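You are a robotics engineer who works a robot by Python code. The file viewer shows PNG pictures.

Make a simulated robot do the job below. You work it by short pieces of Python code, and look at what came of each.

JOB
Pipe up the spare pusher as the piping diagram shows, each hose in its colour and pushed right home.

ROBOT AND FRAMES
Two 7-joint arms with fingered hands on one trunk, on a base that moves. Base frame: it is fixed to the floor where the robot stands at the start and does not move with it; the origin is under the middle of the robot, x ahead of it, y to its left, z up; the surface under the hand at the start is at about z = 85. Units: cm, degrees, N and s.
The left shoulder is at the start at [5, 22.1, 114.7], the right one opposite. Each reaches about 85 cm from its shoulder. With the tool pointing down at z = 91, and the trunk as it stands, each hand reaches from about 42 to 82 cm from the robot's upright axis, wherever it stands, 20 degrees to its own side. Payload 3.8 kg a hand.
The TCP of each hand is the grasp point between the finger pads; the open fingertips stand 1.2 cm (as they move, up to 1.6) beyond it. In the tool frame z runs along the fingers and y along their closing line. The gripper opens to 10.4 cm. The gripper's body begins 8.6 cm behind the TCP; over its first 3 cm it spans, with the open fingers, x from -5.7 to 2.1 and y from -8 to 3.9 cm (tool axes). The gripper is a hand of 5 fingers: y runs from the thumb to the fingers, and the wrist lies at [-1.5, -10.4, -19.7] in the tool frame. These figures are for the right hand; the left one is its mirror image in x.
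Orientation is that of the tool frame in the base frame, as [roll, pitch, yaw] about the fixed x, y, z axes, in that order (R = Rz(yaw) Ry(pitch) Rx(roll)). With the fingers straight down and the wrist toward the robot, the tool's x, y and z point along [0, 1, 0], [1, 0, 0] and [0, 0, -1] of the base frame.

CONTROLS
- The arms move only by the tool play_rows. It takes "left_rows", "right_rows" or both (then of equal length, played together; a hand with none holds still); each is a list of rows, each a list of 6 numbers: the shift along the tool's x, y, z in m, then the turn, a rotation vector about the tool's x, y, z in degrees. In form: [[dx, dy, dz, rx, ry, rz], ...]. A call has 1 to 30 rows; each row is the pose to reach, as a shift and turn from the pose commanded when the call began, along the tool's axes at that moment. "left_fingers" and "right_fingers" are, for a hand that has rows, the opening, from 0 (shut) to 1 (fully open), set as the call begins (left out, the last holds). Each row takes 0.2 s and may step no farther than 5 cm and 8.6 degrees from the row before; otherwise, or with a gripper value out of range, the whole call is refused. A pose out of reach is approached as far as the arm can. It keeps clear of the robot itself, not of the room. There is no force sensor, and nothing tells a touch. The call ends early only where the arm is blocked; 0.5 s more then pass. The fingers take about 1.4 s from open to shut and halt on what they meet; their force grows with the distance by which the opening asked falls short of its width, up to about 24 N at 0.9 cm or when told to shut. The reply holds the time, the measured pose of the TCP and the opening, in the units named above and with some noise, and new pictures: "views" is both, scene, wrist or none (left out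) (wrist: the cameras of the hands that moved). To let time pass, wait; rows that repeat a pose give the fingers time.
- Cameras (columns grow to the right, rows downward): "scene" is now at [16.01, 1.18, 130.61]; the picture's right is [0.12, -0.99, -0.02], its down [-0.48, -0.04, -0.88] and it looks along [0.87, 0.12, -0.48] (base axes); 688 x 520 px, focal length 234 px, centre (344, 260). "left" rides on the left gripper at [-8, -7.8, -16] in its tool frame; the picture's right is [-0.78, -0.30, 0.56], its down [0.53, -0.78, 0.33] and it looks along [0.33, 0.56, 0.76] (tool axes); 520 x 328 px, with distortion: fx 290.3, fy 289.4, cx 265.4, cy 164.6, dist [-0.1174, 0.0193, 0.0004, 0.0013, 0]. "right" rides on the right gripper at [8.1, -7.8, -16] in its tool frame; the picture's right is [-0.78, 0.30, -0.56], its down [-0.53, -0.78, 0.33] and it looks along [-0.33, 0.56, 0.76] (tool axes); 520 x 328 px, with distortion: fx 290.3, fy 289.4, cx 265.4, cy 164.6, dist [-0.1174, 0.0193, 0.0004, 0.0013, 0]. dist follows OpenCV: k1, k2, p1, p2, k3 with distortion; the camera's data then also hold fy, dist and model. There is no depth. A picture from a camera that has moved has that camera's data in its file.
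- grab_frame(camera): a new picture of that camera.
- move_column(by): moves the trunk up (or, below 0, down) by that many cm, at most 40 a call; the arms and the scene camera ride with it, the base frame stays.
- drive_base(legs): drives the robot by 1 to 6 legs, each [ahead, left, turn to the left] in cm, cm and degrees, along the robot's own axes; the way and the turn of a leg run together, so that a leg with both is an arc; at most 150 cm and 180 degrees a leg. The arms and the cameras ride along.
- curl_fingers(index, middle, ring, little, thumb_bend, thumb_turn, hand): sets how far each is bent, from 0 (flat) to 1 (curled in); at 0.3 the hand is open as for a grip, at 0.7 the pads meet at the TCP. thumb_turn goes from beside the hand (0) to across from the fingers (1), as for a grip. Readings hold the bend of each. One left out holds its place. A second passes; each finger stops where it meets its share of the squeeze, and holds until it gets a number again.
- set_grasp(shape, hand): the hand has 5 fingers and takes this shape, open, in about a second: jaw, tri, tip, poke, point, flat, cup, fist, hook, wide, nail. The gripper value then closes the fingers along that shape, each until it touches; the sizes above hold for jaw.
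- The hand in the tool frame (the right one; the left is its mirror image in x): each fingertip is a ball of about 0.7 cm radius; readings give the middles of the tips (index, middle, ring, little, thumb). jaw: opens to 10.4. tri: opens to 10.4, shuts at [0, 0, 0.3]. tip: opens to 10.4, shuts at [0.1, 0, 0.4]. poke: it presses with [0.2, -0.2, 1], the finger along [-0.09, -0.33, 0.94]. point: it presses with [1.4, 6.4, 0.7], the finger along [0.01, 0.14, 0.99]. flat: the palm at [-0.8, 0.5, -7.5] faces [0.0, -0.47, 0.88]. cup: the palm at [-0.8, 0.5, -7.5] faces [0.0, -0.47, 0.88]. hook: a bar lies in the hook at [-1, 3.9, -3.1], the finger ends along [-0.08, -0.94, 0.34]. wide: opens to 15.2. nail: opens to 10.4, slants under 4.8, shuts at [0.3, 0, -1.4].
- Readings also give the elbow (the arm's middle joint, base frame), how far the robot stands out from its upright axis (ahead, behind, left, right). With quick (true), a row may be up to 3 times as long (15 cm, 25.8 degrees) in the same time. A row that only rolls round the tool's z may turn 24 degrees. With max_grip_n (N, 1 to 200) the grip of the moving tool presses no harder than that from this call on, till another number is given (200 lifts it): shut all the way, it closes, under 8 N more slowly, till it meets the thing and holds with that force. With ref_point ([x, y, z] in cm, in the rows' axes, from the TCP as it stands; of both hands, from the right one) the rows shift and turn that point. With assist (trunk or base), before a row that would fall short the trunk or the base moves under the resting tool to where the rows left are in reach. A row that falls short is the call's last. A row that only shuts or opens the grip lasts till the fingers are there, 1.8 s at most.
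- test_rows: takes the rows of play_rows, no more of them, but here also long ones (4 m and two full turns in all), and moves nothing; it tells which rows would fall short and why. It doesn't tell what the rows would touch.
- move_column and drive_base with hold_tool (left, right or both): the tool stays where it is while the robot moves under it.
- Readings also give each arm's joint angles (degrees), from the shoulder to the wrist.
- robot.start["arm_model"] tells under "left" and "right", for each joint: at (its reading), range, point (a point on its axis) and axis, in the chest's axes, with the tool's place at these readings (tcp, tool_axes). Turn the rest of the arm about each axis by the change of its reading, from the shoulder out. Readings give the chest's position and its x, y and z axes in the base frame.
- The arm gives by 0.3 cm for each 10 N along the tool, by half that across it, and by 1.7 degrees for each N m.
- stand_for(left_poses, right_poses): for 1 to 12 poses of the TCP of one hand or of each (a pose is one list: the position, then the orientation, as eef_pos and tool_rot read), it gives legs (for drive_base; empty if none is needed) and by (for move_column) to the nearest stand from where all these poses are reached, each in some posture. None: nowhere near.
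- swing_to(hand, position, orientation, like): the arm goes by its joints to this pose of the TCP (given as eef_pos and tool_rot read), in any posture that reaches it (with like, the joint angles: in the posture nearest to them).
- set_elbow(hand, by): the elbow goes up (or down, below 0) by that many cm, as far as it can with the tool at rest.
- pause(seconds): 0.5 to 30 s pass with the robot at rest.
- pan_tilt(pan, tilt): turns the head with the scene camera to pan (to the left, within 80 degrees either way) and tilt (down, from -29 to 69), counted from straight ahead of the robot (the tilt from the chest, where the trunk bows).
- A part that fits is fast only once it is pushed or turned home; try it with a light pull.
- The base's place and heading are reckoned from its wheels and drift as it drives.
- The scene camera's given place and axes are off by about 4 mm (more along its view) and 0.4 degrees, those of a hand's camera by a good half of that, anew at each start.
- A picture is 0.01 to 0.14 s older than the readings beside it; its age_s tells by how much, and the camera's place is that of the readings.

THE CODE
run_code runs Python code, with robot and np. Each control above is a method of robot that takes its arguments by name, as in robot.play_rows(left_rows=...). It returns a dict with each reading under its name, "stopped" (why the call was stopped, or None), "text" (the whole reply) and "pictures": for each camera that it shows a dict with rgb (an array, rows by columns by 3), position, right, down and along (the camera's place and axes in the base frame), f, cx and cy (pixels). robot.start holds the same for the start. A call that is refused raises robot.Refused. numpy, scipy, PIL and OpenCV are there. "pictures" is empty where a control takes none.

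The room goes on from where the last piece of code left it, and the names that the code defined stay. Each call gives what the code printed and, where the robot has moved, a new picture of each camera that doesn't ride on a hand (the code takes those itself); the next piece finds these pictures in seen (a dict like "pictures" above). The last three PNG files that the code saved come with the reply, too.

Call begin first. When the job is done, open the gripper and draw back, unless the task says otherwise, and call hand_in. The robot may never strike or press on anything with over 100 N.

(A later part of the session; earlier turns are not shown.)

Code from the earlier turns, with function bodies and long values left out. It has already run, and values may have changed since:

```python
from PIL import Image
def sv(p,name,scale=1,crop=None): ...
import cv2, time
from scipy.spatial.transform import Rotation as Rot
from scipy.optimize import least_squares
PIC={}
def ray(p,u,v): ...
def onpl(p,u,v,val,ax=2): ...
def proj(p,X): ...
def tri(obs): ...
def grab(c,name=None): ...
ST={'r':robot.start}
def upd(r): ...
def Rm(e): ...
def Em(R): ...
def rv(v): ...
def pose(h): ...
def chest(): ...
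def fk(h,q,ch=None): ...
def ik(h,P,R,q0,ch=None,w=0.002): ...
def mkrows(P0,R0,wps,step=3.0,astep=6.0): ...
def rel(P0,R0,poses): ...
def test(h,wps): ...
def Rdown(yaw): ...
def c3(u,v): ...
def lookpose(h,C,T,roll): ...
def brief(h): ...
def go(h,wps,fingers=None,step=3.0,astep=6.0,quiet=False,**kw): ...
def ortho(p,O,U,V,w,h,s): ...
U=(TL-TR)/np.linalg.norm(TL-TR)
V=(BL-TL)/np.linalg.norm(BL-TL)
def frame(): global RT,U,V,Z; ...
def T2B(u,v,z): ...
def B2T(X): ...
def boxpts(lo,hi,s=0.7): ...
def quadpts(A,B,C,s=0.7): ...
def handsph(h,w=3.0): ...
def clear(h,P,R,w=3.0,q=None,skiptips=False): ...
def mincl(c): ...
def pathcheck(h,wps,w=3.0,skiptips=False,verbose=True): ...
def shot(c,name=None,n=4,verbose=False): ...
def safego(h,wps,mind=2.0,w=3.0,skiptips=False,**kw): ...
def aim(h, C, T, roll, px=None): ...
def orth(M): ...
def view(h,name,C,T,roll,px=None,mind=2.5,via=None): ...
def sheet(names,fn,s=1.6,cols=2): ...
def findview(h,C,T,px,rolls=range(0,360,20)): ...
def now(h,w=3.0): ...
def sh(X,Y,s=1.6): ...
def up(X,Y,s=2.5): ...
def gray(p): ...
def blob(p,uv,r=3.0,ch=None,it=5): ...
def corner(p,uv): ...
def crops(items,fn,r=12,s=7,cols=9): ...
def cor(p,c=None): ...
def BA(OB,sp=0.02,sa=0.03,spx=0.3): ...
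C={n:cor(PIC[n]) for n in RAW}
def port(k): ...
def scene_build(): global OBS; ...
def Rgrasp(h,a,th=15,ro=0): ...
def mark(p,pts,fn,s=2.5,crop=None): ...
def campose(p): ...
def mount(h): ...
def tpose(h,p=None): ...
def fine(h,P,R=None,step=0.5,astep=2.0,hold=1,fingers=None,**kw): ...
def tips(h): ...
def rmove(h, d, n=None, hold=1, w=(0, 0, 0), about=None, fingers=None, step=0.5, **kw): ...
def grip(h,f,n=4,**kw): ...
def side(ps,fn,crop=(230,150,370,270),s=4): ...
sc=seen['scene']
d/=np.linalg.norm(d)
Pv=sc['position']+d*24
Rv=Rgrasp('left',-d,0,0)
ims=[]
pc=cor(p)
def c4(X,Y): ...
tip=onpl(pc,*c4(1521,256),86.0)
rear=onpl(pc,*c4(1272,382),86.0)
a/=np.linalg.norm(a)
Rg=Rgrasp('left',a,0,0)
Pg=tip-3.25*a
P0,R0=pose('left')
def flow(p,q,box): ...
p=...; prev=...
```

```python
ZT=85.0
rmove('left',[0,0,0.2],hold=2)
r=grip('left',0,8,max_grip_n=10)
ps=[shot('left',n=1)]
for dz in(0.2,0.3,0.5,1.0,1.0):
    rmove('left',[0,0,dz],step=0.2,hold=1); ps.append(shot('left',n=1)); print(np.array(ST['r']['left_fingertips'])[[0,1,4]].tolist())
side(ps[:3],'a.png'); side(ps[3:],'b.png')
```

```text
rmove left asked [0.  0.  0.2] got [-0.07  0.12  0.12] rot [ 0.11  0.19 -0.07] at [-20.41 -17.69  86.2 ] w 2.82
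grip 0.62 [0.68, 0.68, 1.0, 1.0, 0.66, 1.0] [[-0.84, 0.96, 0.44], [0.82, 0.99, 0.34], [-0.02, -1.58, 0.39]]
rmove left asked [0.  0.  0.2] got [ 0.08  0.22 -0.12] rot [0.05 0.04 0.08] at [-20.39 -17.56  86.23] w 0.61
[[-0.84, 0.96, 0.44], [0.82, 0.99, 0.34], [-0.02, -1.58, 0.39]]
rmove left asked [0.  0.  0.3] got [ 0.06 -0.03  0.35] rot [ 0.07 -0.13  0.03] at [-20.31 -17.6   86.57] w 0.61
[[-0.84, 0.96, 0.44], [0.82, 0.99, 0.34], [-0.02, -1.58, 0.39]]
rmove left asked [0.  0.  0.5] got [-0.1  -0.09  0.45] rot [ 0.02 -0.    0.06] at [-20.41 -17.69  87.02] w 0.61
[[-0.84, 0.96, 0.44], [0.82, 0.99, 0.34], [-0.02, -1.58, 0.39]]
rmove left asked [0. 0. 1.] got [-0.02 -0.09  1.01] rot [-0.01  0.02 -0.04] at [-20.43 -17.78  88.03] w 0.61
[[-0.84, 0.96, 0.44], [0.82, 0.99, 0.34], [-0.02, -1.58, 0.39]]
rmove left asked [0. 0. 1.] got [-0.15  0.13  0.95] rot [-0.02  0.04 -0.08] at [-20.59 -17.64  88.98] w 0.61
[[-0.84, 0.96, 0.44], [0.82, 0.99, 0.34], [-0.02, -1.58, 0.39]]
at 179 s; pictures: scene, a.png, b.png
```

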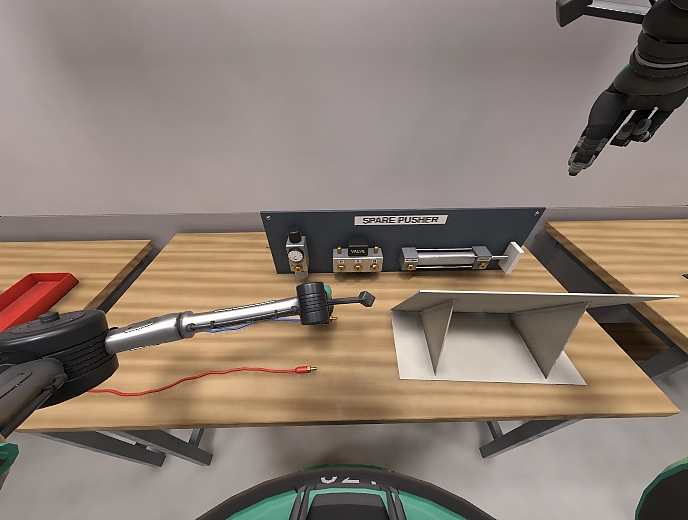

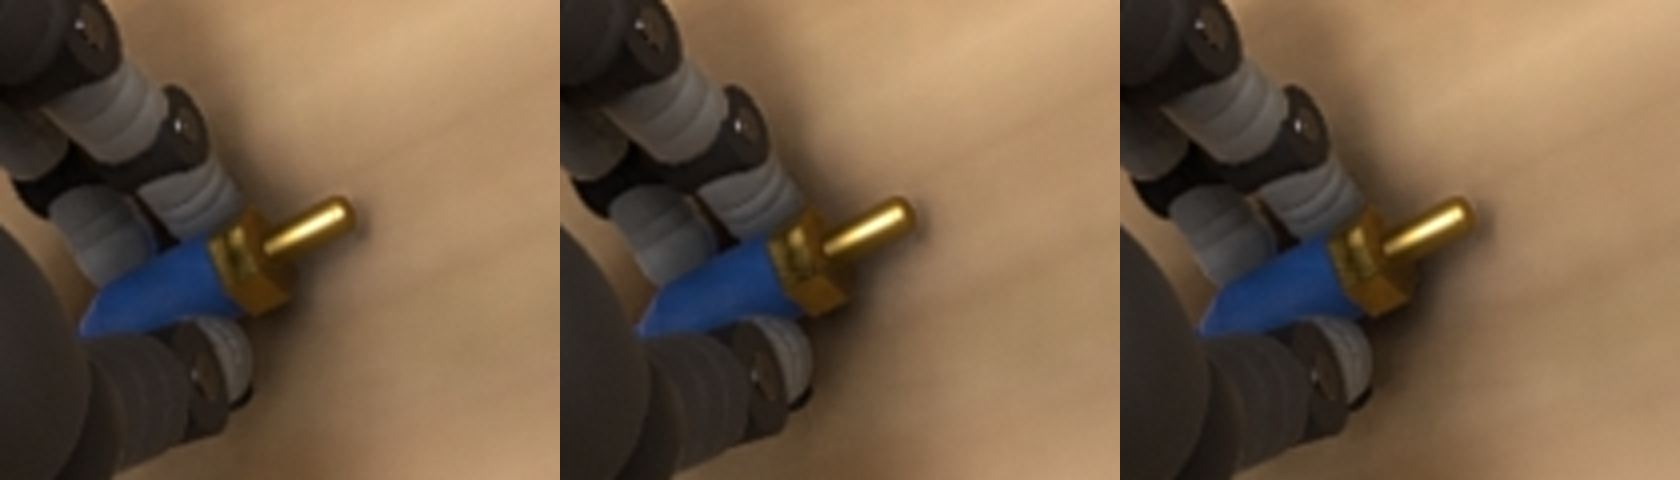

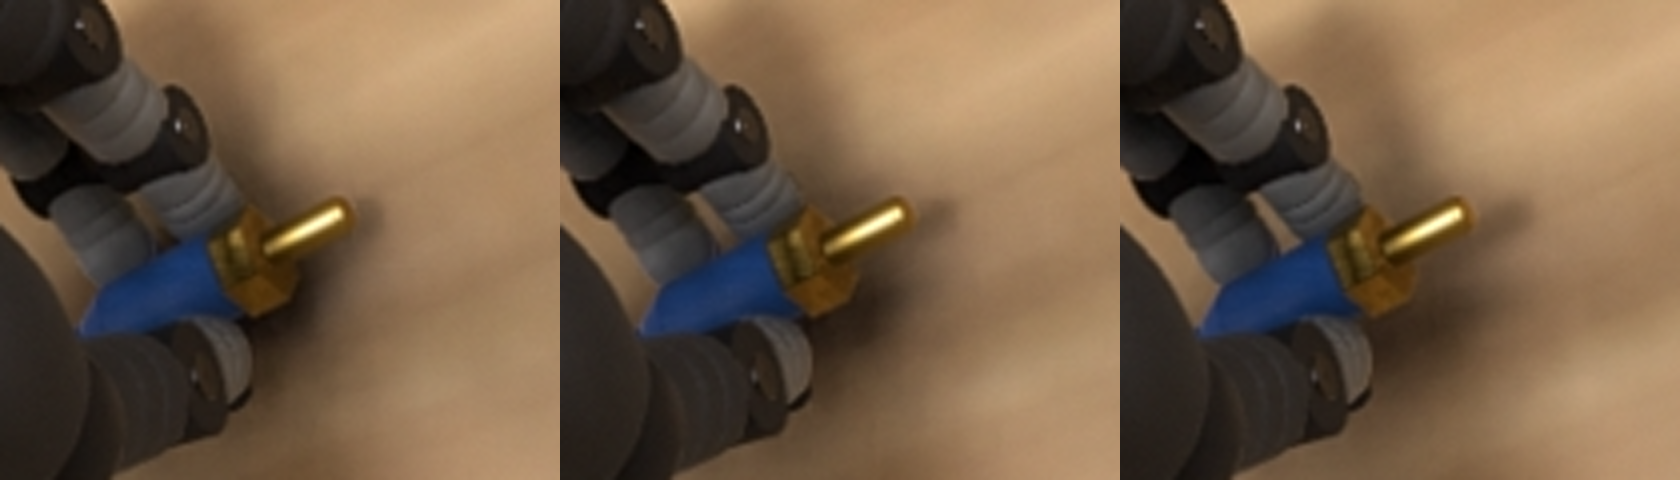

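```python
def armsph(h,w=2.0):
    P,R=pose(h); S=handsph(h,w); X=P+S[:,:3]@R.T; _,_,pts=fk(h,ST['r'][h+'_joint angles']); t=np.linspace(0,1,9)[:-1,None]
    return np.r_[X,pts[3]+(pts[5]-pts[3])*t],np.r_[S[:,3],7.5,5.5,[4.0]*6]
_clear0=clear
def clear(h,P,R,w=3.0,q=None,skiptips=False):
    out=_clear0(h,P,R,w,q,skiptips); o='left' if h=='right' else 'right'
    Xo,ro=armsph(o); S=handsph(h,w); X=P+S[:,:3]@R.T; rad=S[:,3]
    if q is not None:
        _,_,pts=fk(h,q); t=np.linspace(0,1,9)[:-1,None]; X=np.r_[X,pts[3]+(pts[5]-pts[3])*t]; rad=np.r_[rad,7.5,5.5,[4.0]*6]
    D=np.linalg.norm(X[:,None]-Xo[None],axis=2)-rad[:,None]-ro[None]; i,j=np.unravel_index(D.argmin(),D.shape)
    out['arm']=(round(float(D.min()),1),'%d-%d'%(i,j)); return out
def occl(Cc,X,h):
    # least gap between the sight line Cc->X and arm h
    Xo,ro=armsph(h,1.2); d=X-Cc; L=np.linalg.norm(d); d=d/L; t=np.clip((Xo-Cc)@d,0,L)
    return (np.linalg.norm(Xo-Cc-t[:,None]*d,axis=1)-ro).min()
P0,R0=tpose('left')
Ri=Rgrasp('left',U,0,20)
r=safego('left',[(P0+[0,0,7],R0),(T2B(-17,-21,97),Ri)],step=1.5,astep=4); now('left')
def searchview(h,Cs,X,pxs,rolls=range(0,360,20),seeds=None,mind=3):
    o='left' if h=='right' else 'right'; res=[]
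    q0=ST['r'][h+'_joint angles']
    for Cc in Cs:
      oc=occl(T2B(*Cc),X,o)
      for px in pxs:
        for roll in rolls:
            P,R=aim(h,T2B(*Cc),X,roll,px); m=mincl(clear(h,P,R,3))
            if m[1]<mind: continue
            q,e,ea=ik(h,P,R,q0)
            if e+ea>0.5: continue
            m=mincl(clear(h,P,R,3,q))
            if m[1]>=mind: res.append((Cc,px,roll,round(oc,1),B2T(P),Em(R),q,m))
    for x in res: print(*x)
    return res
X=tpose('left')[0]+2.3*U
res=searchview('right',[(-14,-50,112),(-12,-48,108)],X,[(150,130)])
sv(shot('left',n=1),'a.png',2)
```

```text
path: worst clearance ('table', 5.2, 'h1', 0) ik err 0.01 q end [  65.09   13.07  -67.76   79.92   52.16 -114.    148.25]
left pos [68.92, -19.89, 97.08] rot [-160.1, 0.2, -173.5] w 0.69 q [67.5, 13.7, -70.9, 79.8, 55.5, -112.4, 149.9] elb [47.15, 2.51, 116.11] t 184.4
  now [-17.04 -21.07  97.08] {'panel': (7.6, 'h22'), 'reg': (9.8, 'h5'), 'valve': (10.3, 'h0'), 'cyl': (20.4, 'h7'), 'stand': (12.5, 'h21'), 'table': (10.2, 'h1'), 'wall': (28.4, 'h22'), 'arm': (26.3, '21-22')}
(-14, -50, 112) (150, 130) 140 1.3 [ -8.92 -31.2  110.22] [ 163.19   51.55 -137.27] [ 91.08  37.36 -99.88  61.82 -15.36  71.82  29.36] ('arm', 3.1, '6-21')
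(-14, -50, 112) (150, 130) 160 1.3 [ -6.82 -32.21 108.2 ] [ 152.12   35.67 -154.26] [ 101.07   25.41 -132.28   48.41 -163.    -76.06 -146.41] ('panel', 4.5, 'h7')
(-12, -48, 108) (150, 130) 140 1.3 [ -8.37 -28.78 107.96] [ 155.96   54.54 -138.66] [ 82.55  29.53 -91.3   49.81 -17.41  79.49  24.66] ('arm', 3.1, '11-22')
at 185 s; pictures: scene, a.png
```

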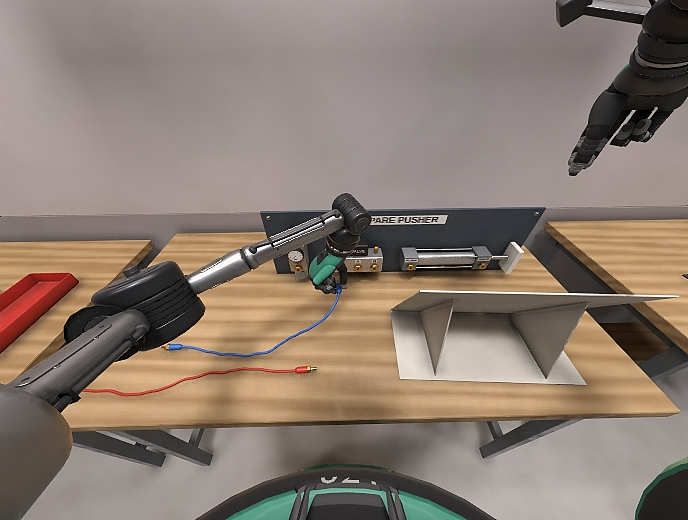

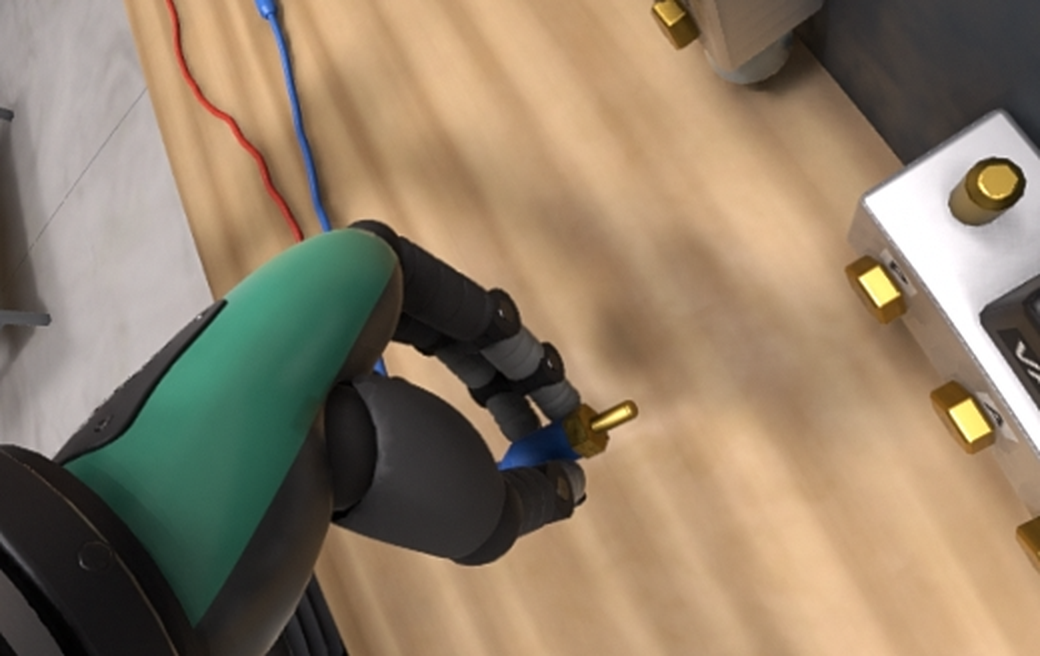

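```python
def zoom(p,box,s,grid=5):
    x0,y0,x1,y1=box
    M=np.array([[s,0,-s*x0],[0,s,-s*y0]],float)
    im=cv2.warpAffine(np.asarray(p['rgb']),M,(int((x1-x0)*s),int((y1-y0)*s)),flags=cv2.INTER_CUBIC)
    return im
def ticks(im,box,s,g=10):
    x0,y0,x1,y1=box
    for x in range(int(np.ceil(x0/g))*g,int(x1),g): cv2.line(im,(int((x-x0)*s),0),(int((x-x0)*s),8),(255,255,0),1); cv2.putText(im,str(x),(int((x-x0)*s)-10,20),0,0.35,(255,255,0),1)
    for y in range(int(np.ceil(y0/g))*g,int(y1),g): cv2.line(im,(0,int((y-y0)*s)),(8,int((y-y0)*s)),(255,255,0),1); cv2.putText(im,str(y),(10,int((y-y0)*s)+4),0,0.35,(255,255,0),1)
    return im
def gam(im,g=0.7): return (255*(im/255.)**g).astype(np.uint8)
p=shot('left','h1',1); b=(240,185,330,250)
s=grab('scene'); b2=(315,270,360,302.5)
Image.fromarray(np.concatenate([ticks(gam(zoom(p,b,12)),b,12),ticks(gam(zoom(s,b2,24)),b2,24)],0)).save('a.png')
```

```text
at 185 s; pictures: a.png
```

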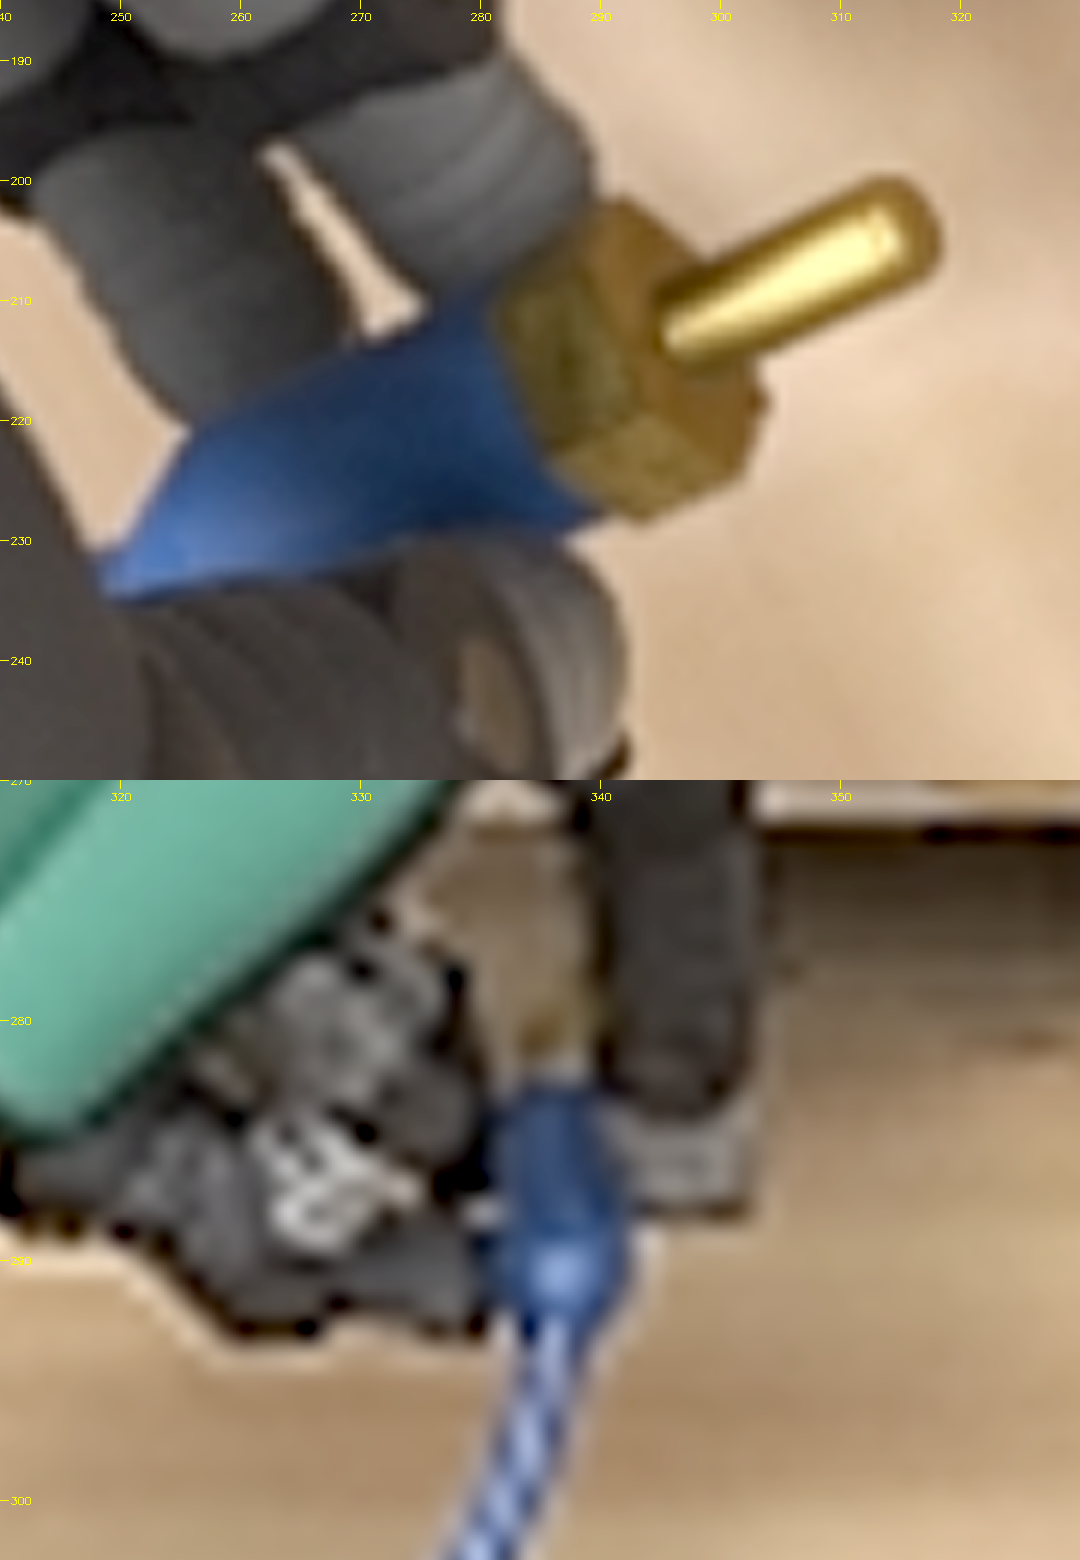

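```python
ad=-V*np.cos(np.radians(35))+U*np.sin(np.radians(35))
Rg=Rgrasp('left',ad,0,0); Pd=T2B(-19,-19,86.9)
r=safego('left',[(Pd+[0,0,6],Rg),(Pd+[0,0,0.8],Rg)],step=1.5,astep=4,mind=0.5)
ps=[shot('left',n=1)]
grip('left',0,6,max_grip_n=16); ps.append(shot('left',n=1))
grip('left',0,8,max_grip_n=200); ps.append(shot('left',n=1))
upd(robot.pause(seconds=3)); ps.append(shot('left',n=1)); print(np.array(ST['r']['left_fingertips'])[[0,1,4]].tolist())
side(ps,'a.png',(230,160,340,270),3.7)
```

```text
path: worst clearance ('table', 1.5, 'h0', 9) ik err 0.0 q end [ 68.94  20.86 -97.2   94.4   33.41 -93.48 117.07]
left pos [66.59, -18.0, 87.75] rot [-179.9, 0.3, 131.0] w 0.58 q [69.3, 21.1, -97.3, 94.8, 33.8, -93.3, 117.2] elb [45.99, 5.75, 116.02] t 189.2
grip 0.64 [0.69, 0.68, 1.0, 1.0, 0.66, 1.0] [[-0.88, 0.79, 0.34], [0.74, 1.01, 0.41], [-0.02, -1.58, 0.39]]
grip 0.62 [0.67, 0.69, 1.0, 1.0, 0.65, 1.0] [[-0.63, 1.02, 0.37], [1.05, 0.91, 0.21], [-0.15, -1.46, 0.25]]
[[-0.49, 0.9, 0.4], [1.58, 0.96, 0.28], [0.4, -1.48, 0.28]]
at 196 s; pictures: scene, a.png
```

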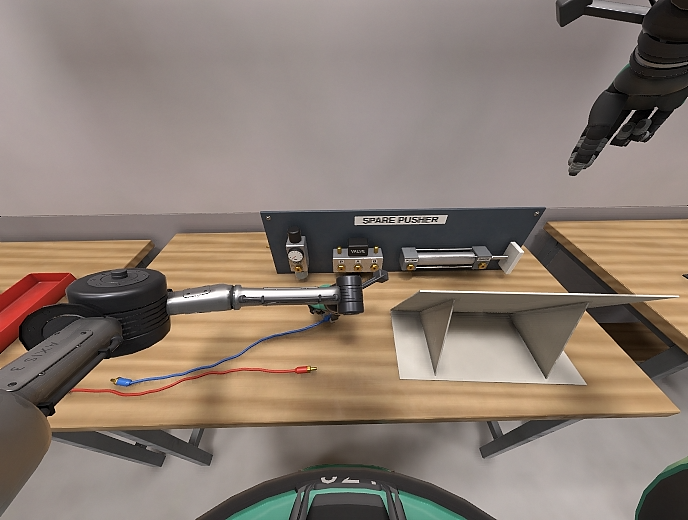

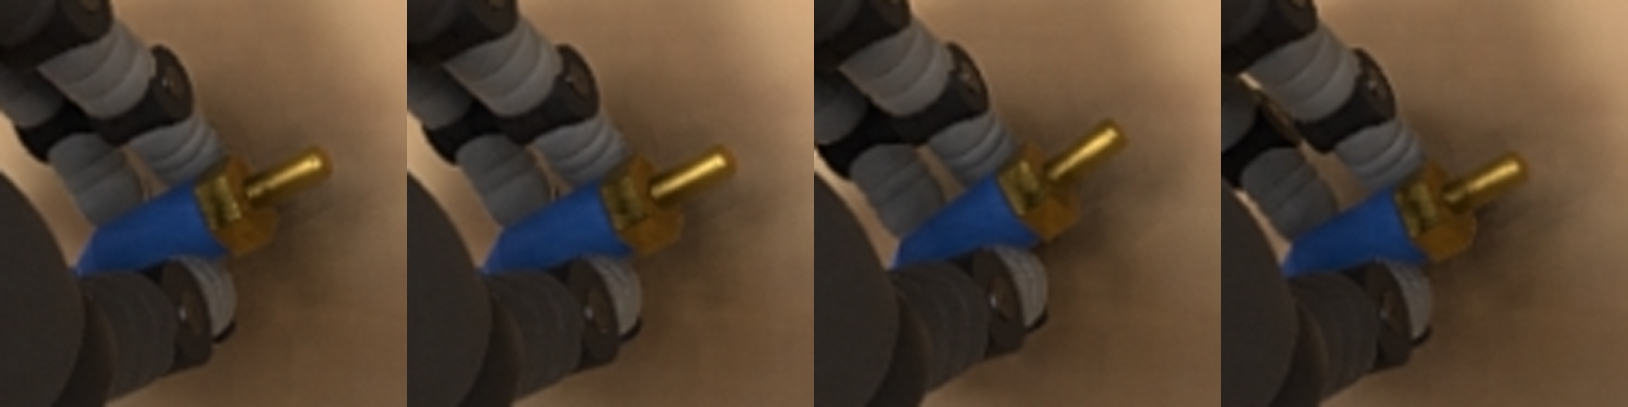

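```python
grip('left',0,4,max_grip_n=10)
P0,R0=tpose('left')
fine('left',np.r_[P0[:2],86.45],R0,step=0.3)
grip('left',0.3,6)
rmove('left',[0,0,5],step=1)
upd(robot.set_grasp(shape='tip',hand='left')); grip('left',0.3,4)
P0,R0=tpose('left')
Rg=Rgrasp('left',ad,28,0)
r=safego('left',(P0-1.5*ad+[0,0,0.5],Rg),mind=1)
upd(robot.pause(seconds=0.5))
p=shot('left','g',1); b=(230,160,370,280)
Image.fromarray(ticks(gam(zoom(p,b,9)),b,9)).save('a.png')
```

```text
grip 0.65 [0.7, 0.67, 1.0, 1.0, 0.66, 1.0] [[-0.8, 0.74, 0.44], [0.85, 1.13, 0.3], [0.43, -1.63, 0.35]]
fine left err [-0.02  0.1  -0.16] [ 0.08  0.07 -0.06] w 0.73
grip 3.14 [0.58, 0.58, 0.95, 0.96, 0.57, 1.0] [[-0.92, 2.18, 0.45], [0.86, 2.3, 0.39], [-0.01, -2.42, 0.24]]
rmove left asked [0. 0. 5.] got [-0.03 -0.27  5.  ] rot [-0.08 -0.05  0.07] at [-18.96 -19.15  91.29] w 3.14
grip 3.13 [0.58, 0.93, 0.95, 0.96, 0.59, 1.0] [[-0.01, 2.21, 0.39], [0.85, -0.47, -4.73], [0.0, -2.44, 0.33]]
path: worst clearance ('table', 5.2, 'h1', 0) ik err 0.01 q end [ 65.18  40.43 -96.38 116.96  14.47 -78.91 136.09]
left pos [65.74, -16.83, 91.72] rot [179.7, 27.8, 131.0] w 3.13 q [65.3, 40.4, -96.5, 117.1, 14.4, -79.2, 135.8] elb [40.71, 14.53, 115.96] t 206.3
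at 207 s; pictures: scene, a.png
```

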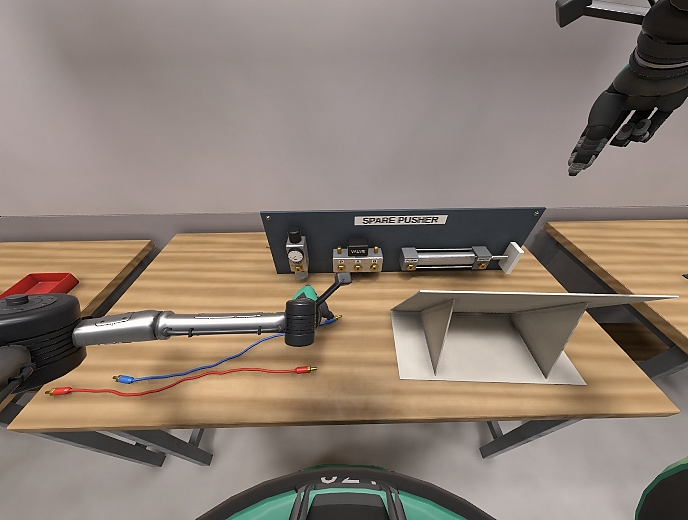

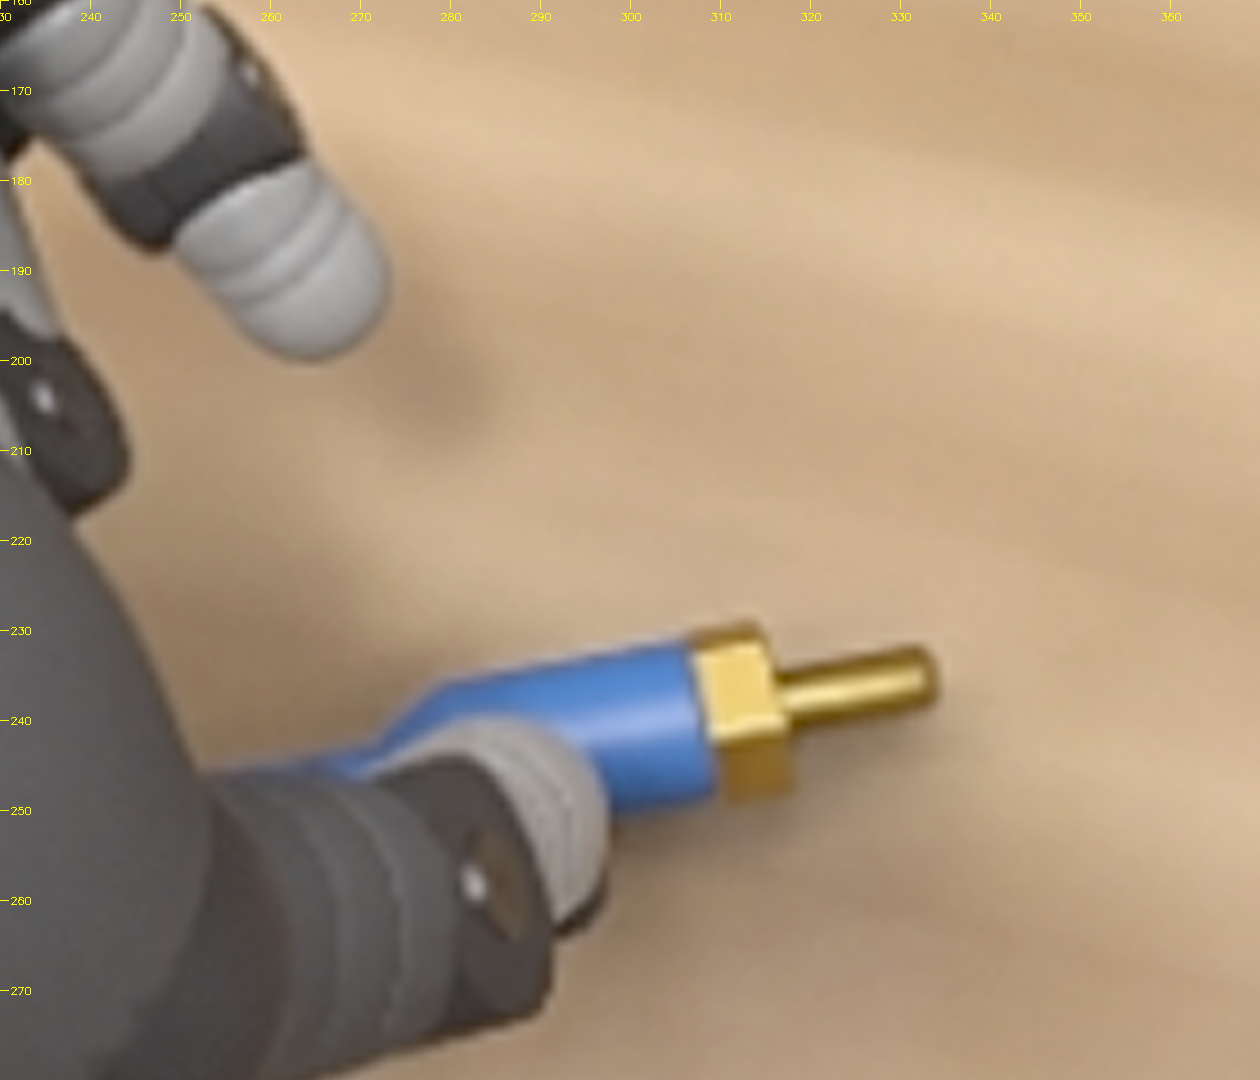

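```python
from scipy.spatial import ConvexHull
from scipy.ndimage import map_coordinates, gaussian_filter
STEM=[(0.0,0.12),(0.04,0.21),(0.12,0.275),(0.25,0.3),(1.5,0.3)]
SLV=[(2.2,0.71),(4.5,0.71),(5.1,0.36)]
def basis(a):
    e1=np.cross(a,[0,0,1.]); e1/=np.linalg.norm(e1); return e1,np.cross(a,e1)
def ring(T,a,s,r,n=36):
    e1,e2=basis(a); t=np.linspace(0,2*np.pi,n,endpoint=False)
    return T-a*s+r*(np.cos(t)[:,None]*e1+np.sin(t)[:,None]*e2)
def hull2(p,T,a,prof):
    X=np.concatenate([ring(T,a,s,r) for s,r in prof]); uv=proj(p,X); return uv[ConvexHull(uv).vertices]
def samples(p,T,a,use):
    # returns list of (s, radial vector coefficients (c1,c2), kind, 2D normal)
    e1,e2=basis(a); out=[]
    def add(s,rad,kind,n3):
        X=T-a*s+rad; uv=proj(p,X); n2=proj(p,X+0.01*n3)-uv; n2/=np.linalg.norm(n2); out.append((s,rad@e1,rad@e2,kind,n2))
    def vd(s): d=T-a*s-p['position']; return d/np.linalg.norm(d)
    d=vd(1); e=np.cross(d,a); e/=np.linalg.norm(e); f=np.cross(a,e); f=f if f@d<0 else -f   # f: towards camera
    ca=a@d   # >0: nose points away from camera
    if 'stem' in use:
        s1=1.5-(0.8*ca/np.sqrt(1-ca*ca) if ca>0 else 0.8*(-ca)/np.sqrt(1-ca*ca))-0.12
        for s in np.arange(0.3,max(0.31,s1),0.1):
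            for sg in(1,-1): add(s,sg*0.3*e,'b',sg*e)
        ap=a-d*(a@d); ap/=np.linalg.norm(ap); X=np.concatenate([ring(T,a,s,r,48) for s,r in STEM[:4]])
        for t in np.radians([-50,-30,-15,0,15,30,50]):
            n3=ap*np.cos(t)+e*np.sin(t); x=X[np.argmax(X@n3)]; s=(T-x)@a; add(s,x-(T-a*s),'b',n3)
    if 'sleeve' in use:
        d=vd(3.4); e=np.cross(d,a); e/=np.linalg.norm(e)
        for s in np.arange(2.5,4.4,0.15):
            for sg in(1,-1): add(s,sg*0.71*e,'c',sg*e)
        for t in np.radians(np.arange(-50,51,12.5)):
            add(2.2,(f*np.cos(t)+e*np.sin(t))*(0.77 if ca<0 else 0.71),'c',a-d*(a@d))
    return out
def colscore(rgb,col):
    r,g,b=rgb[...,0],rgb[...,1],rgb[...,2]; m=r+g+b+30
    return {'blue':(b-r)/m,'red':(r-1.6*g)/m,'yellow':(g-b)/m}[col]
def dirn(y,pt): y,pt=np.radians([y,pt]); return RT@np.array([np.cos(y)*np.cos(pt),np.sin(y)*np.cos(pt),np.sin(pt)])
def angs(a): a=RT.T@a; return np.degrees(np.arctan2(a[1],a[0])),np.degrees(np.arcsin(a[2]/np.linalg.norm(a)))
def fitplug(views,T,a,col,prior=None,uses=None,rng=(4,3,2,1.5,1.5),fn='a.png',s=8,quiet=False):
    x=np.r_[T,angs(a)]; uses=uses or [('stem','sleeve')]*len(views)
    ims=[gaussian_filter(np.asarray(p['rgb']).astype(float),(0.5,0.5,0)) for p in views]
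    for R_ in rng:
        T,a=x[:3],dirn(*x[3:]); E=[]
        for vi,(p,im) in enumerate(zip(views,ims)):
            e1,e2=basis(a)
            for s_,c1,c2,kind,n2 in samples(p,T,a,uses[vi]):
                uv=proj(p,T-a*s_+c1*e1+c2*e2); t=np.arange(-R_-2,R_+2.01,0.125); pts=uv+t[:,None]*n2
                if pts.min()<0 or pts[:,0].max()>im.shape[1]-1 or pts[:,1].max()>im.shape[0]-1: continue
                pr=np.stack([map_coordinates(im[...,c],[pts[:,1],pts[:,0]],order=1) for c in range(3)],-1)
                g=np.zeros(len(t)); D=pr[8:]-pr[:-8]
                if kind=='b': g[4:-4]=np.abs(D[:,2])+0.3*np.abs(D[:,0])*(D[:,2]*D[:,0]>0)
                else: g[4:-4]=np.linalg.norm(D,axis=1)
                g[np.abs(t)>R_]=0; g=g*np.exp(-0.5*(t/(1.5*R_))**2); i=g.argmax()
                if g[i]<6 or abs(t[i])>R_-0.2: continue
                ins=pr[max(0,i-12)]; sat=(ins.max()-ins.min())/(ins.max()+5)
                if sat<0.42: continue
                w=np.clip(g-0.7*g[i],0,None)*(np.abs(t-t[i])<1.2); tt=(w*t).sum()/w.sum()
                E.append((vi,s_,c1,c2,uv+tt*n2,n2))
        def f(x):
            T,a=x[:3],dirn(*x[3:]); e1,e2=basis(a); r=[]
            for vi,p in enumerate(views):
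                Ei=[e for e in E if e[0]==vi]
                if not Ei: continue
                X=np.array([T-a*e[1]+e[2]*e1+e[3]*e2 for e in Ei]); uv=np.atleast_2d(proj(p,X))
                r.append(((uv-np.array([e[4] for e in Ei]))*np.array([e[5] for e in Ei])).sum(1)/(0.25*R_))
            r=np.concatenate(r); r=np.sign(r)*np.sqrt(2*np.log1p(r*r/2))
            return np.r_[r,prior(T,a)] if prior else r
        so=least_squares(f,x,x_scale=[.1,.1,.1,2,2]); x=so.x
    T,a=x[:3],dirn(*x[3:])
    try: sd=np.sqrt(np.diag(np.linalg.inv(so.jac.T@so.jac)))*2
    except: sd=None
    if not quiet: print('plug tip',B2T(T),'yaw,pitch',x[3:],'n',[sum(e[0]==i for e in E) for i in range(len(views))],'sd',sd)
    if fn: overlay(views,T,a,fn,s,E)
    return T,a
def overlay(views,T,a,fn='a.png',s=8,E=(),extra=(),hw=50):
    W=[]
    for vi,p in enumerate(views):
        c=proj(p,T-2*a); sc=np.linalg.norm(T-p['position'])/p['f']; k=min(1.0,0.075/sc); h=hw*k; S=s/k
        b=(c[0]-h,c[1]-h,c[0]+h,c[1]+h); im=cv2.resize(gam(zoom(p,b,S),0.8),(2*hw*s,2*hw*s)); ticks(im,b,S)
        P=lambda uv:np.round((np.asarray(uv)-b[:2])*S).astype(np.int32)
        for prof in(STEM,SLV,[(1.5,.78),(2.2,.78)]): cv2.polylines(im,[P(hull2(p,T,a,prof))],True,(0,255,0),1)
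        for e in E:
            if e[0]==vi: cv2.circle(im,tuple(map(int,P(e[4]))),2,(255,0,255),-1)
        for X in extra: cv2.circle(im,tuple(map(int,P(proj(p,X)))),3,(0,255,255),-1)
        W.append(im)
    n=2 if len(W)>1 else 1
    while len(W)%n: W.append(np.zeros_like(W[0]))
    Image.fromarray(np.concatenate([np.concatenate(W[i:i+n],1) for i in range(0,len(W),n)])).save(fn)
a0=np.array([0.125,-0.992,0]); vs=[C['L1'],C['L2'],C['L4'],C['L5']]
T,a=fitplug(vs,np.array([65.83,-20.09,85.98]),a0,'blue',fn='b.png',s=6)
pc=cor(PIC['g']); tip=onpl(pc,334.3,235,85.9); rear=onpl(pc,309,240,85.9); a=(tip-rear)/np.linalg.norm(tip-rear)
flat=lambda T,a:np.array([(T[2]-85.85)/0.03,a[2]/0.005])
T,a=fitplug([pc],tip,a,'blue',flat)
```

```text
plug tip [-20.12 -20.88  85.88] yaw,pitch [-89.2   -6.02] n [52, 53, 46, 47] sd [0.02 0.02 0.05 0.35 1.03]
plug tip [-17.82 -21.85  85.84] yaw,pitch [-65.08  -0.02] n [51] sd [0.03 0.02 0.06 0.51 0.56]
at 207 s; pictures: b.png, a.png
```

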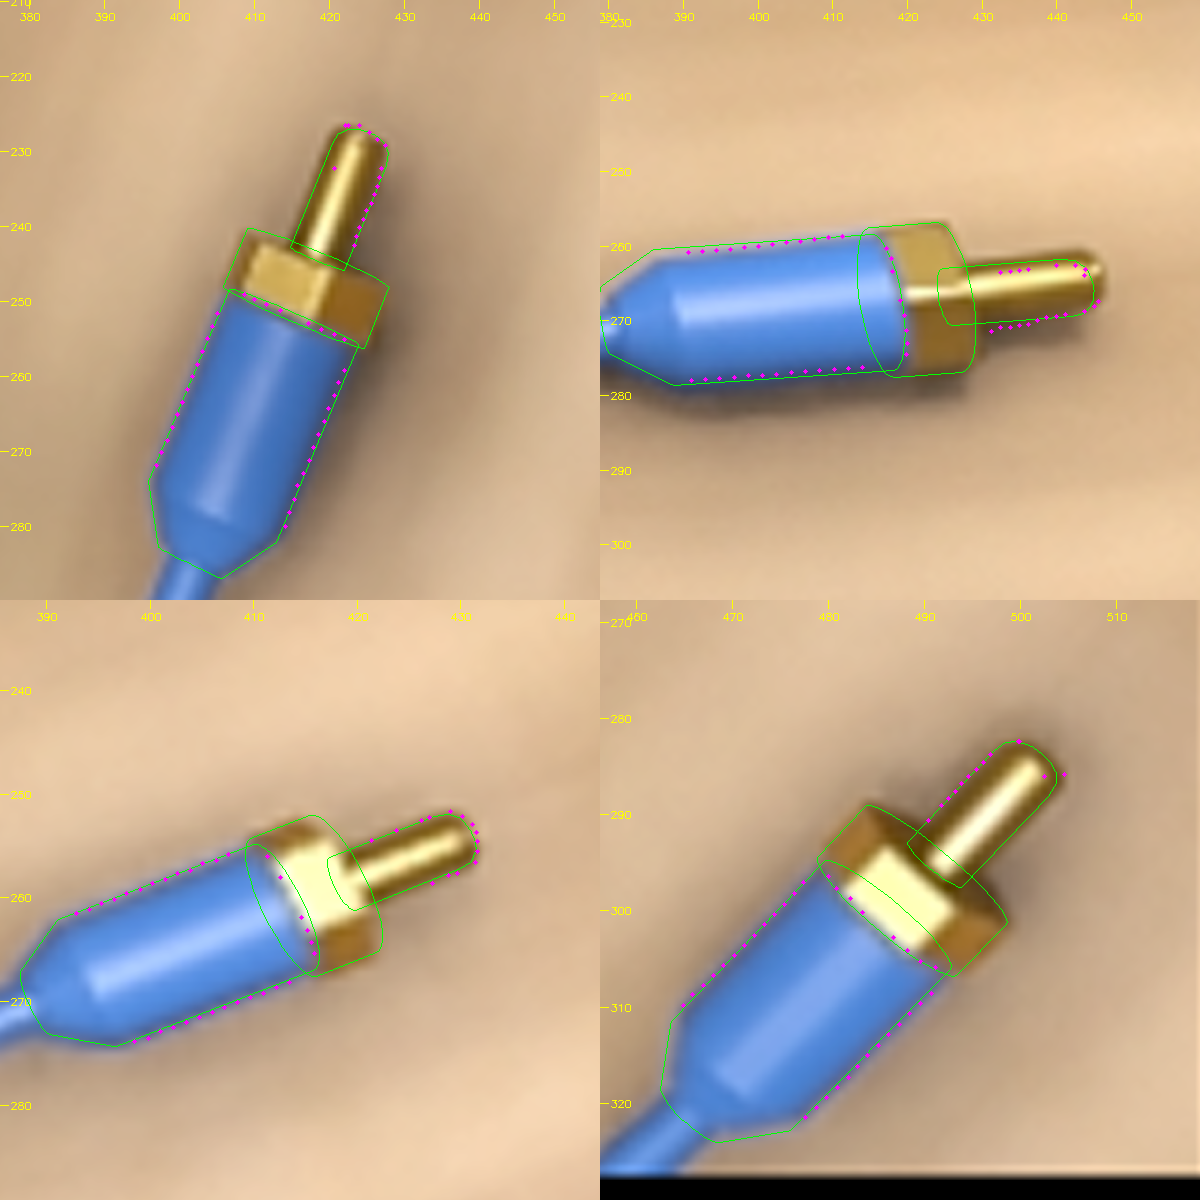

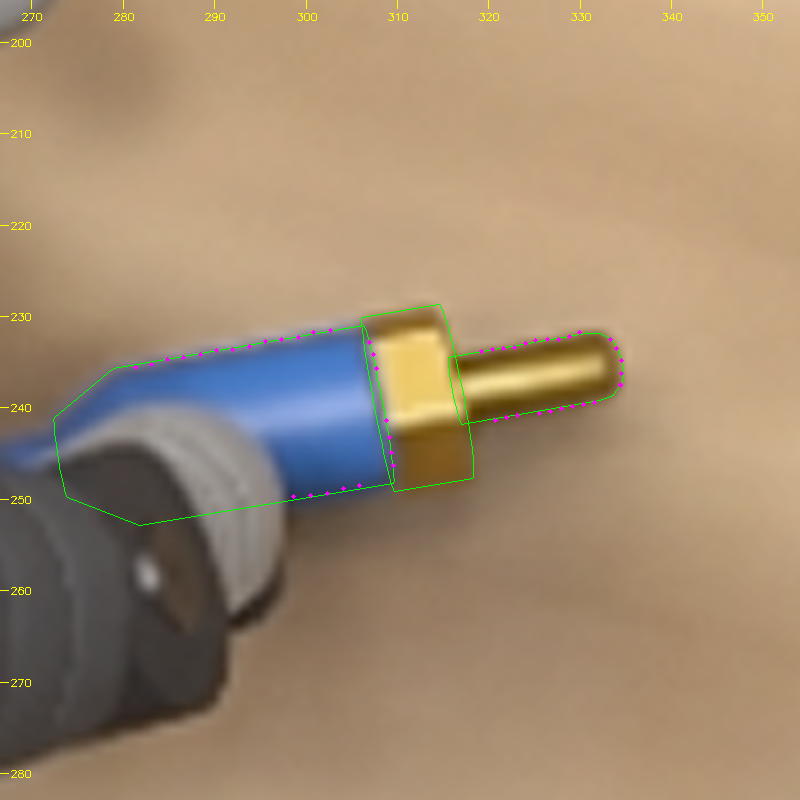

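```python
ZT=85.2
class Trk:
    # keeps the commanded pose through a series of fine moves and averages the noisy readings against it
    def __init__(s,h):
        s.h=h; s.P,s.R=tpose(h); s.res=[]; s.meas()
    def meas(s):
        for P,R in (tpose(s.h),pose(s.h)): s.res.append(np.r_[P-s.P,np.degrees(Rot.from_matrix(R@s.R.T).as_rotvec())])
    def est(s):
        r=np.mean(s.res[-10:],0); return s.P+r[:3],rv(r[3:])@s.R
    def to(s,P,R=None,step=0.5,astep=2.0,hold=1,fingers=None,meas=True,**kw):
        P0,R0=s.est()
        if R is None: R=R0
        poses=mkrows(P0,R0,[(P,R)],step,astep); poses+=[poses[-1]]*hold
        a={s.h+'_rows':rel(P0,R0,poses)}
        if fingers is not None: a[s.h+'_fingers']=fingers
        r=upd(robot.play_rows(**a,**kw))
        s.P=s.P+(P-P0); s.R=R@R0.T@s.R
        if meas: s.meas()
        P1,R1=tpose(s.h); print('to',B2T(P),'meas-target',RT.T@(P1-P),RT.T@(pose(s.h)[0]-P),RT.T@np.degrees(Rot.from_matrix(R1@R.T).as_rotvec()),'w',r[s.h+'_gripper_width'])
        return r
    def by(s,d,**kw): return s.to(s.est()[0]+np.array(d,float),**kw)
def ft(h): return np.array(ST['r'][h+'_fingertips'])[[0,4]].tolist()
Rg=Rgrasp('left',a,28,0); Pg=T-3.55*a; Pg[2]=86.22
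tk=Trk('left')
for dz in(2.5,1.5,0.8,0.3,0): tk.to(Pg+[0,0,dz],Rg)
ps=[shot('left',n=1)]
grip('left',0,8,max_grip_n=10); ps.append(shot('left',n=1))
for dz in(0.5,1.0):
    tk.by([0,0,dz],step=0.25); ps.append(shot('left',n=1)); print(ft('left'))
side(ps,'a.png',(230,160,340,270),3.7)
```

```text
to [-19.31 -18.63  88.72] meas-target [-0.07 -0.01  0.21] [-0.05  0.1   0.14] [-0.17  0.2   0.16] w 3.13
to [-19.31 -18.63  87.72] meas-target [ 0.03 -0.11  0.04] [-0.02 -0.2  -0.04] [-0.16  0.19  0.13] w 3.13
to [-19.31 -18.63  87.02] meas-target [-0.14 -0.11 -0.17] [-0.09 -0.1   0.03] [-0.34  0.34  0.25] w 3.13
to [-19.31 -18.63  86.52] meas-target [ 0.05 -0.09 -0.09] [ 0.05  0.02 -0.01] [-0.24 -0.28  0.26] w 3.13
to [-19.31 -18.63  86.22] meas-target [0.07 0.11 0.04] [0.08 0.08 0.03] [-0.27 -0.24  0.2 ] w 3.35
grip 1.53 [0.67, 1.0, 1.0, 1.0, 0.64, 1.0] [[-0.13, 1.14, 0.27], [0.78, -0.23, -5.88], [-0.05, -1.31, 0.25]]
to [-19.31 -18.62  86.74] meas-target [-0.12 -0.06 -0.13] [-0.03 -0.02  0.03] [-0.02 -0.26  0.18] w 1.28
[[-0.08, 1.17, 0.42], [0.02, -1.24, 0.17]]
to [-19.32 -18.65  87.71] meas-target [ 0.08 -0.02  0.03] [-0.06  0.21 -0.03] [ 0.01 -0.17  0.08] w 1.15
[[-0.08, 1.17, 0.42], [-0.1, -1.27, 0.32]]
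at 216 s; pictures: scene, a.png
```

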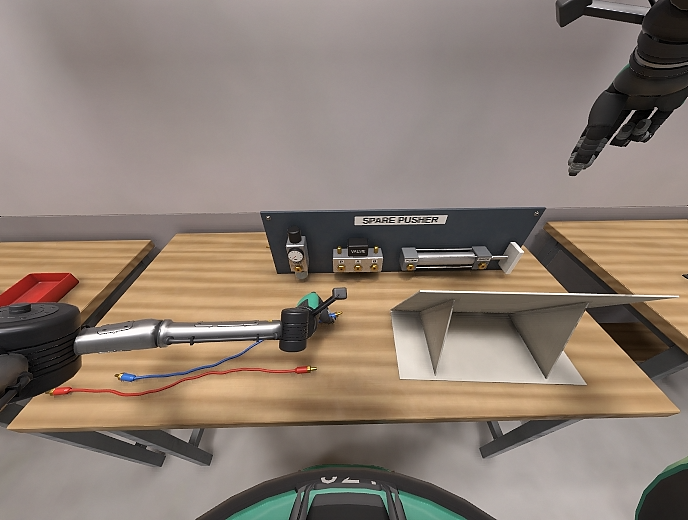

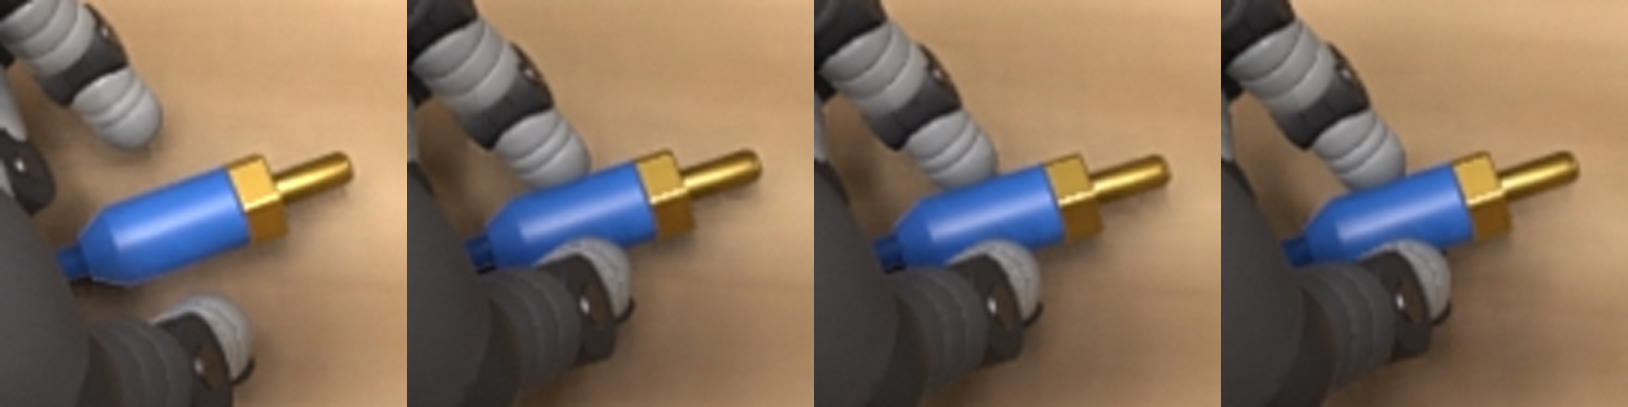

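```python
def inhand(h,T_t,a_t,col,fn='a.png',name=None):
    p=shot(h,name,1); P,R=tpose(h,p); pc=cor(p); f=np.array(ST['r'][h+'_fingertips']); mid=P+R@((f[0]+f[4])/2)
    def prior(T,a):
        d=mid-T; d=d-a*(d@a); return d/0.15
    T,a=fitplug([pc],P+R@T_t,R@a_t,col,prior,fn=fn)
    Tt,at=R.T@(T-P),R.T@a; print('in hand tip',Tt,'axis',at,'lean',np.degrees(np.arctan2(at[2],abs(at[0]))),'skew',np.degrees(np.arcsin(at[1])),'s',(T-mid)@a)
    return Tt,at
Tt0=Rg.T@(T-Pg); at0=Rg.T@a
Tt,at=inhand('left',Tt0,at0,'blue','b.png')
P0,R0=tpose('left')
Ri=Rgrasp('left',U,28,20)
r=safego('left',[(P0+[0,0,5],R0),(T2B(-15,-22,94),Ri)],step=1.0,astep=3); now('left')
upd(robot.pause(seconds=1))
Tt,at=inhand('left',Tt,at,'blue',name='g')
sv(PIC['g'],'c.png',2)
```

```text
plug tip [-17.7  -22.12  87.39] yaw,pitch [-66.53   0.48] n [51] sd [0.08 0.02 0.17 1.02 1.98]
in hand tip [-3.16 -0.08  2.1 ] axis [-0.88 -0.03  0.47] lean 27.74117524324906 skew -1.6862885852290137 s 3.524706154323919
path: worst clearance ('table', 3.5, 'h1', 0) ik err 0.01 q end [  59.91   15.64  -76.34   90.8    31.05 -104.52  171.  ]
left pos [70.99, -20.88, 93.93] rot [-157.9, 25.8, -163.9] w 1.05 q [61.0, 15.0, -77.3, 90.0, 32.2, -104.3, 171.2] elb [45.35, 2.72, 112.88] t 222.5
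  now [-15.09 -22.28  93.93] {'panel': (13.1, 'h22'), 'reg': (10.5, 'h3'), 'valve': (8.3, 'h0'), 'cyl': (18.3, 'h7'), 'stand': (4.8, 'h21'), 'table': (6.5, 'h1'), 'wall': (35.2, 'h22'), 'arm': (29.2, '21-7')}
plug tip [-11.17 -22.56  93.8 ] yaw,pitch [-5.64  2.51] n [52] sd [0.04 0.02 0.18 0.44 2.44]
in hand tip [-3.13 -0.36  1.97] axis [-0.89 -0.1   0.45] lean 27.138629132365317 skew -5.985963986175301 s 3.5125354879935524
at 224 s; pictures: scene, b.png, a.png, c.png
```

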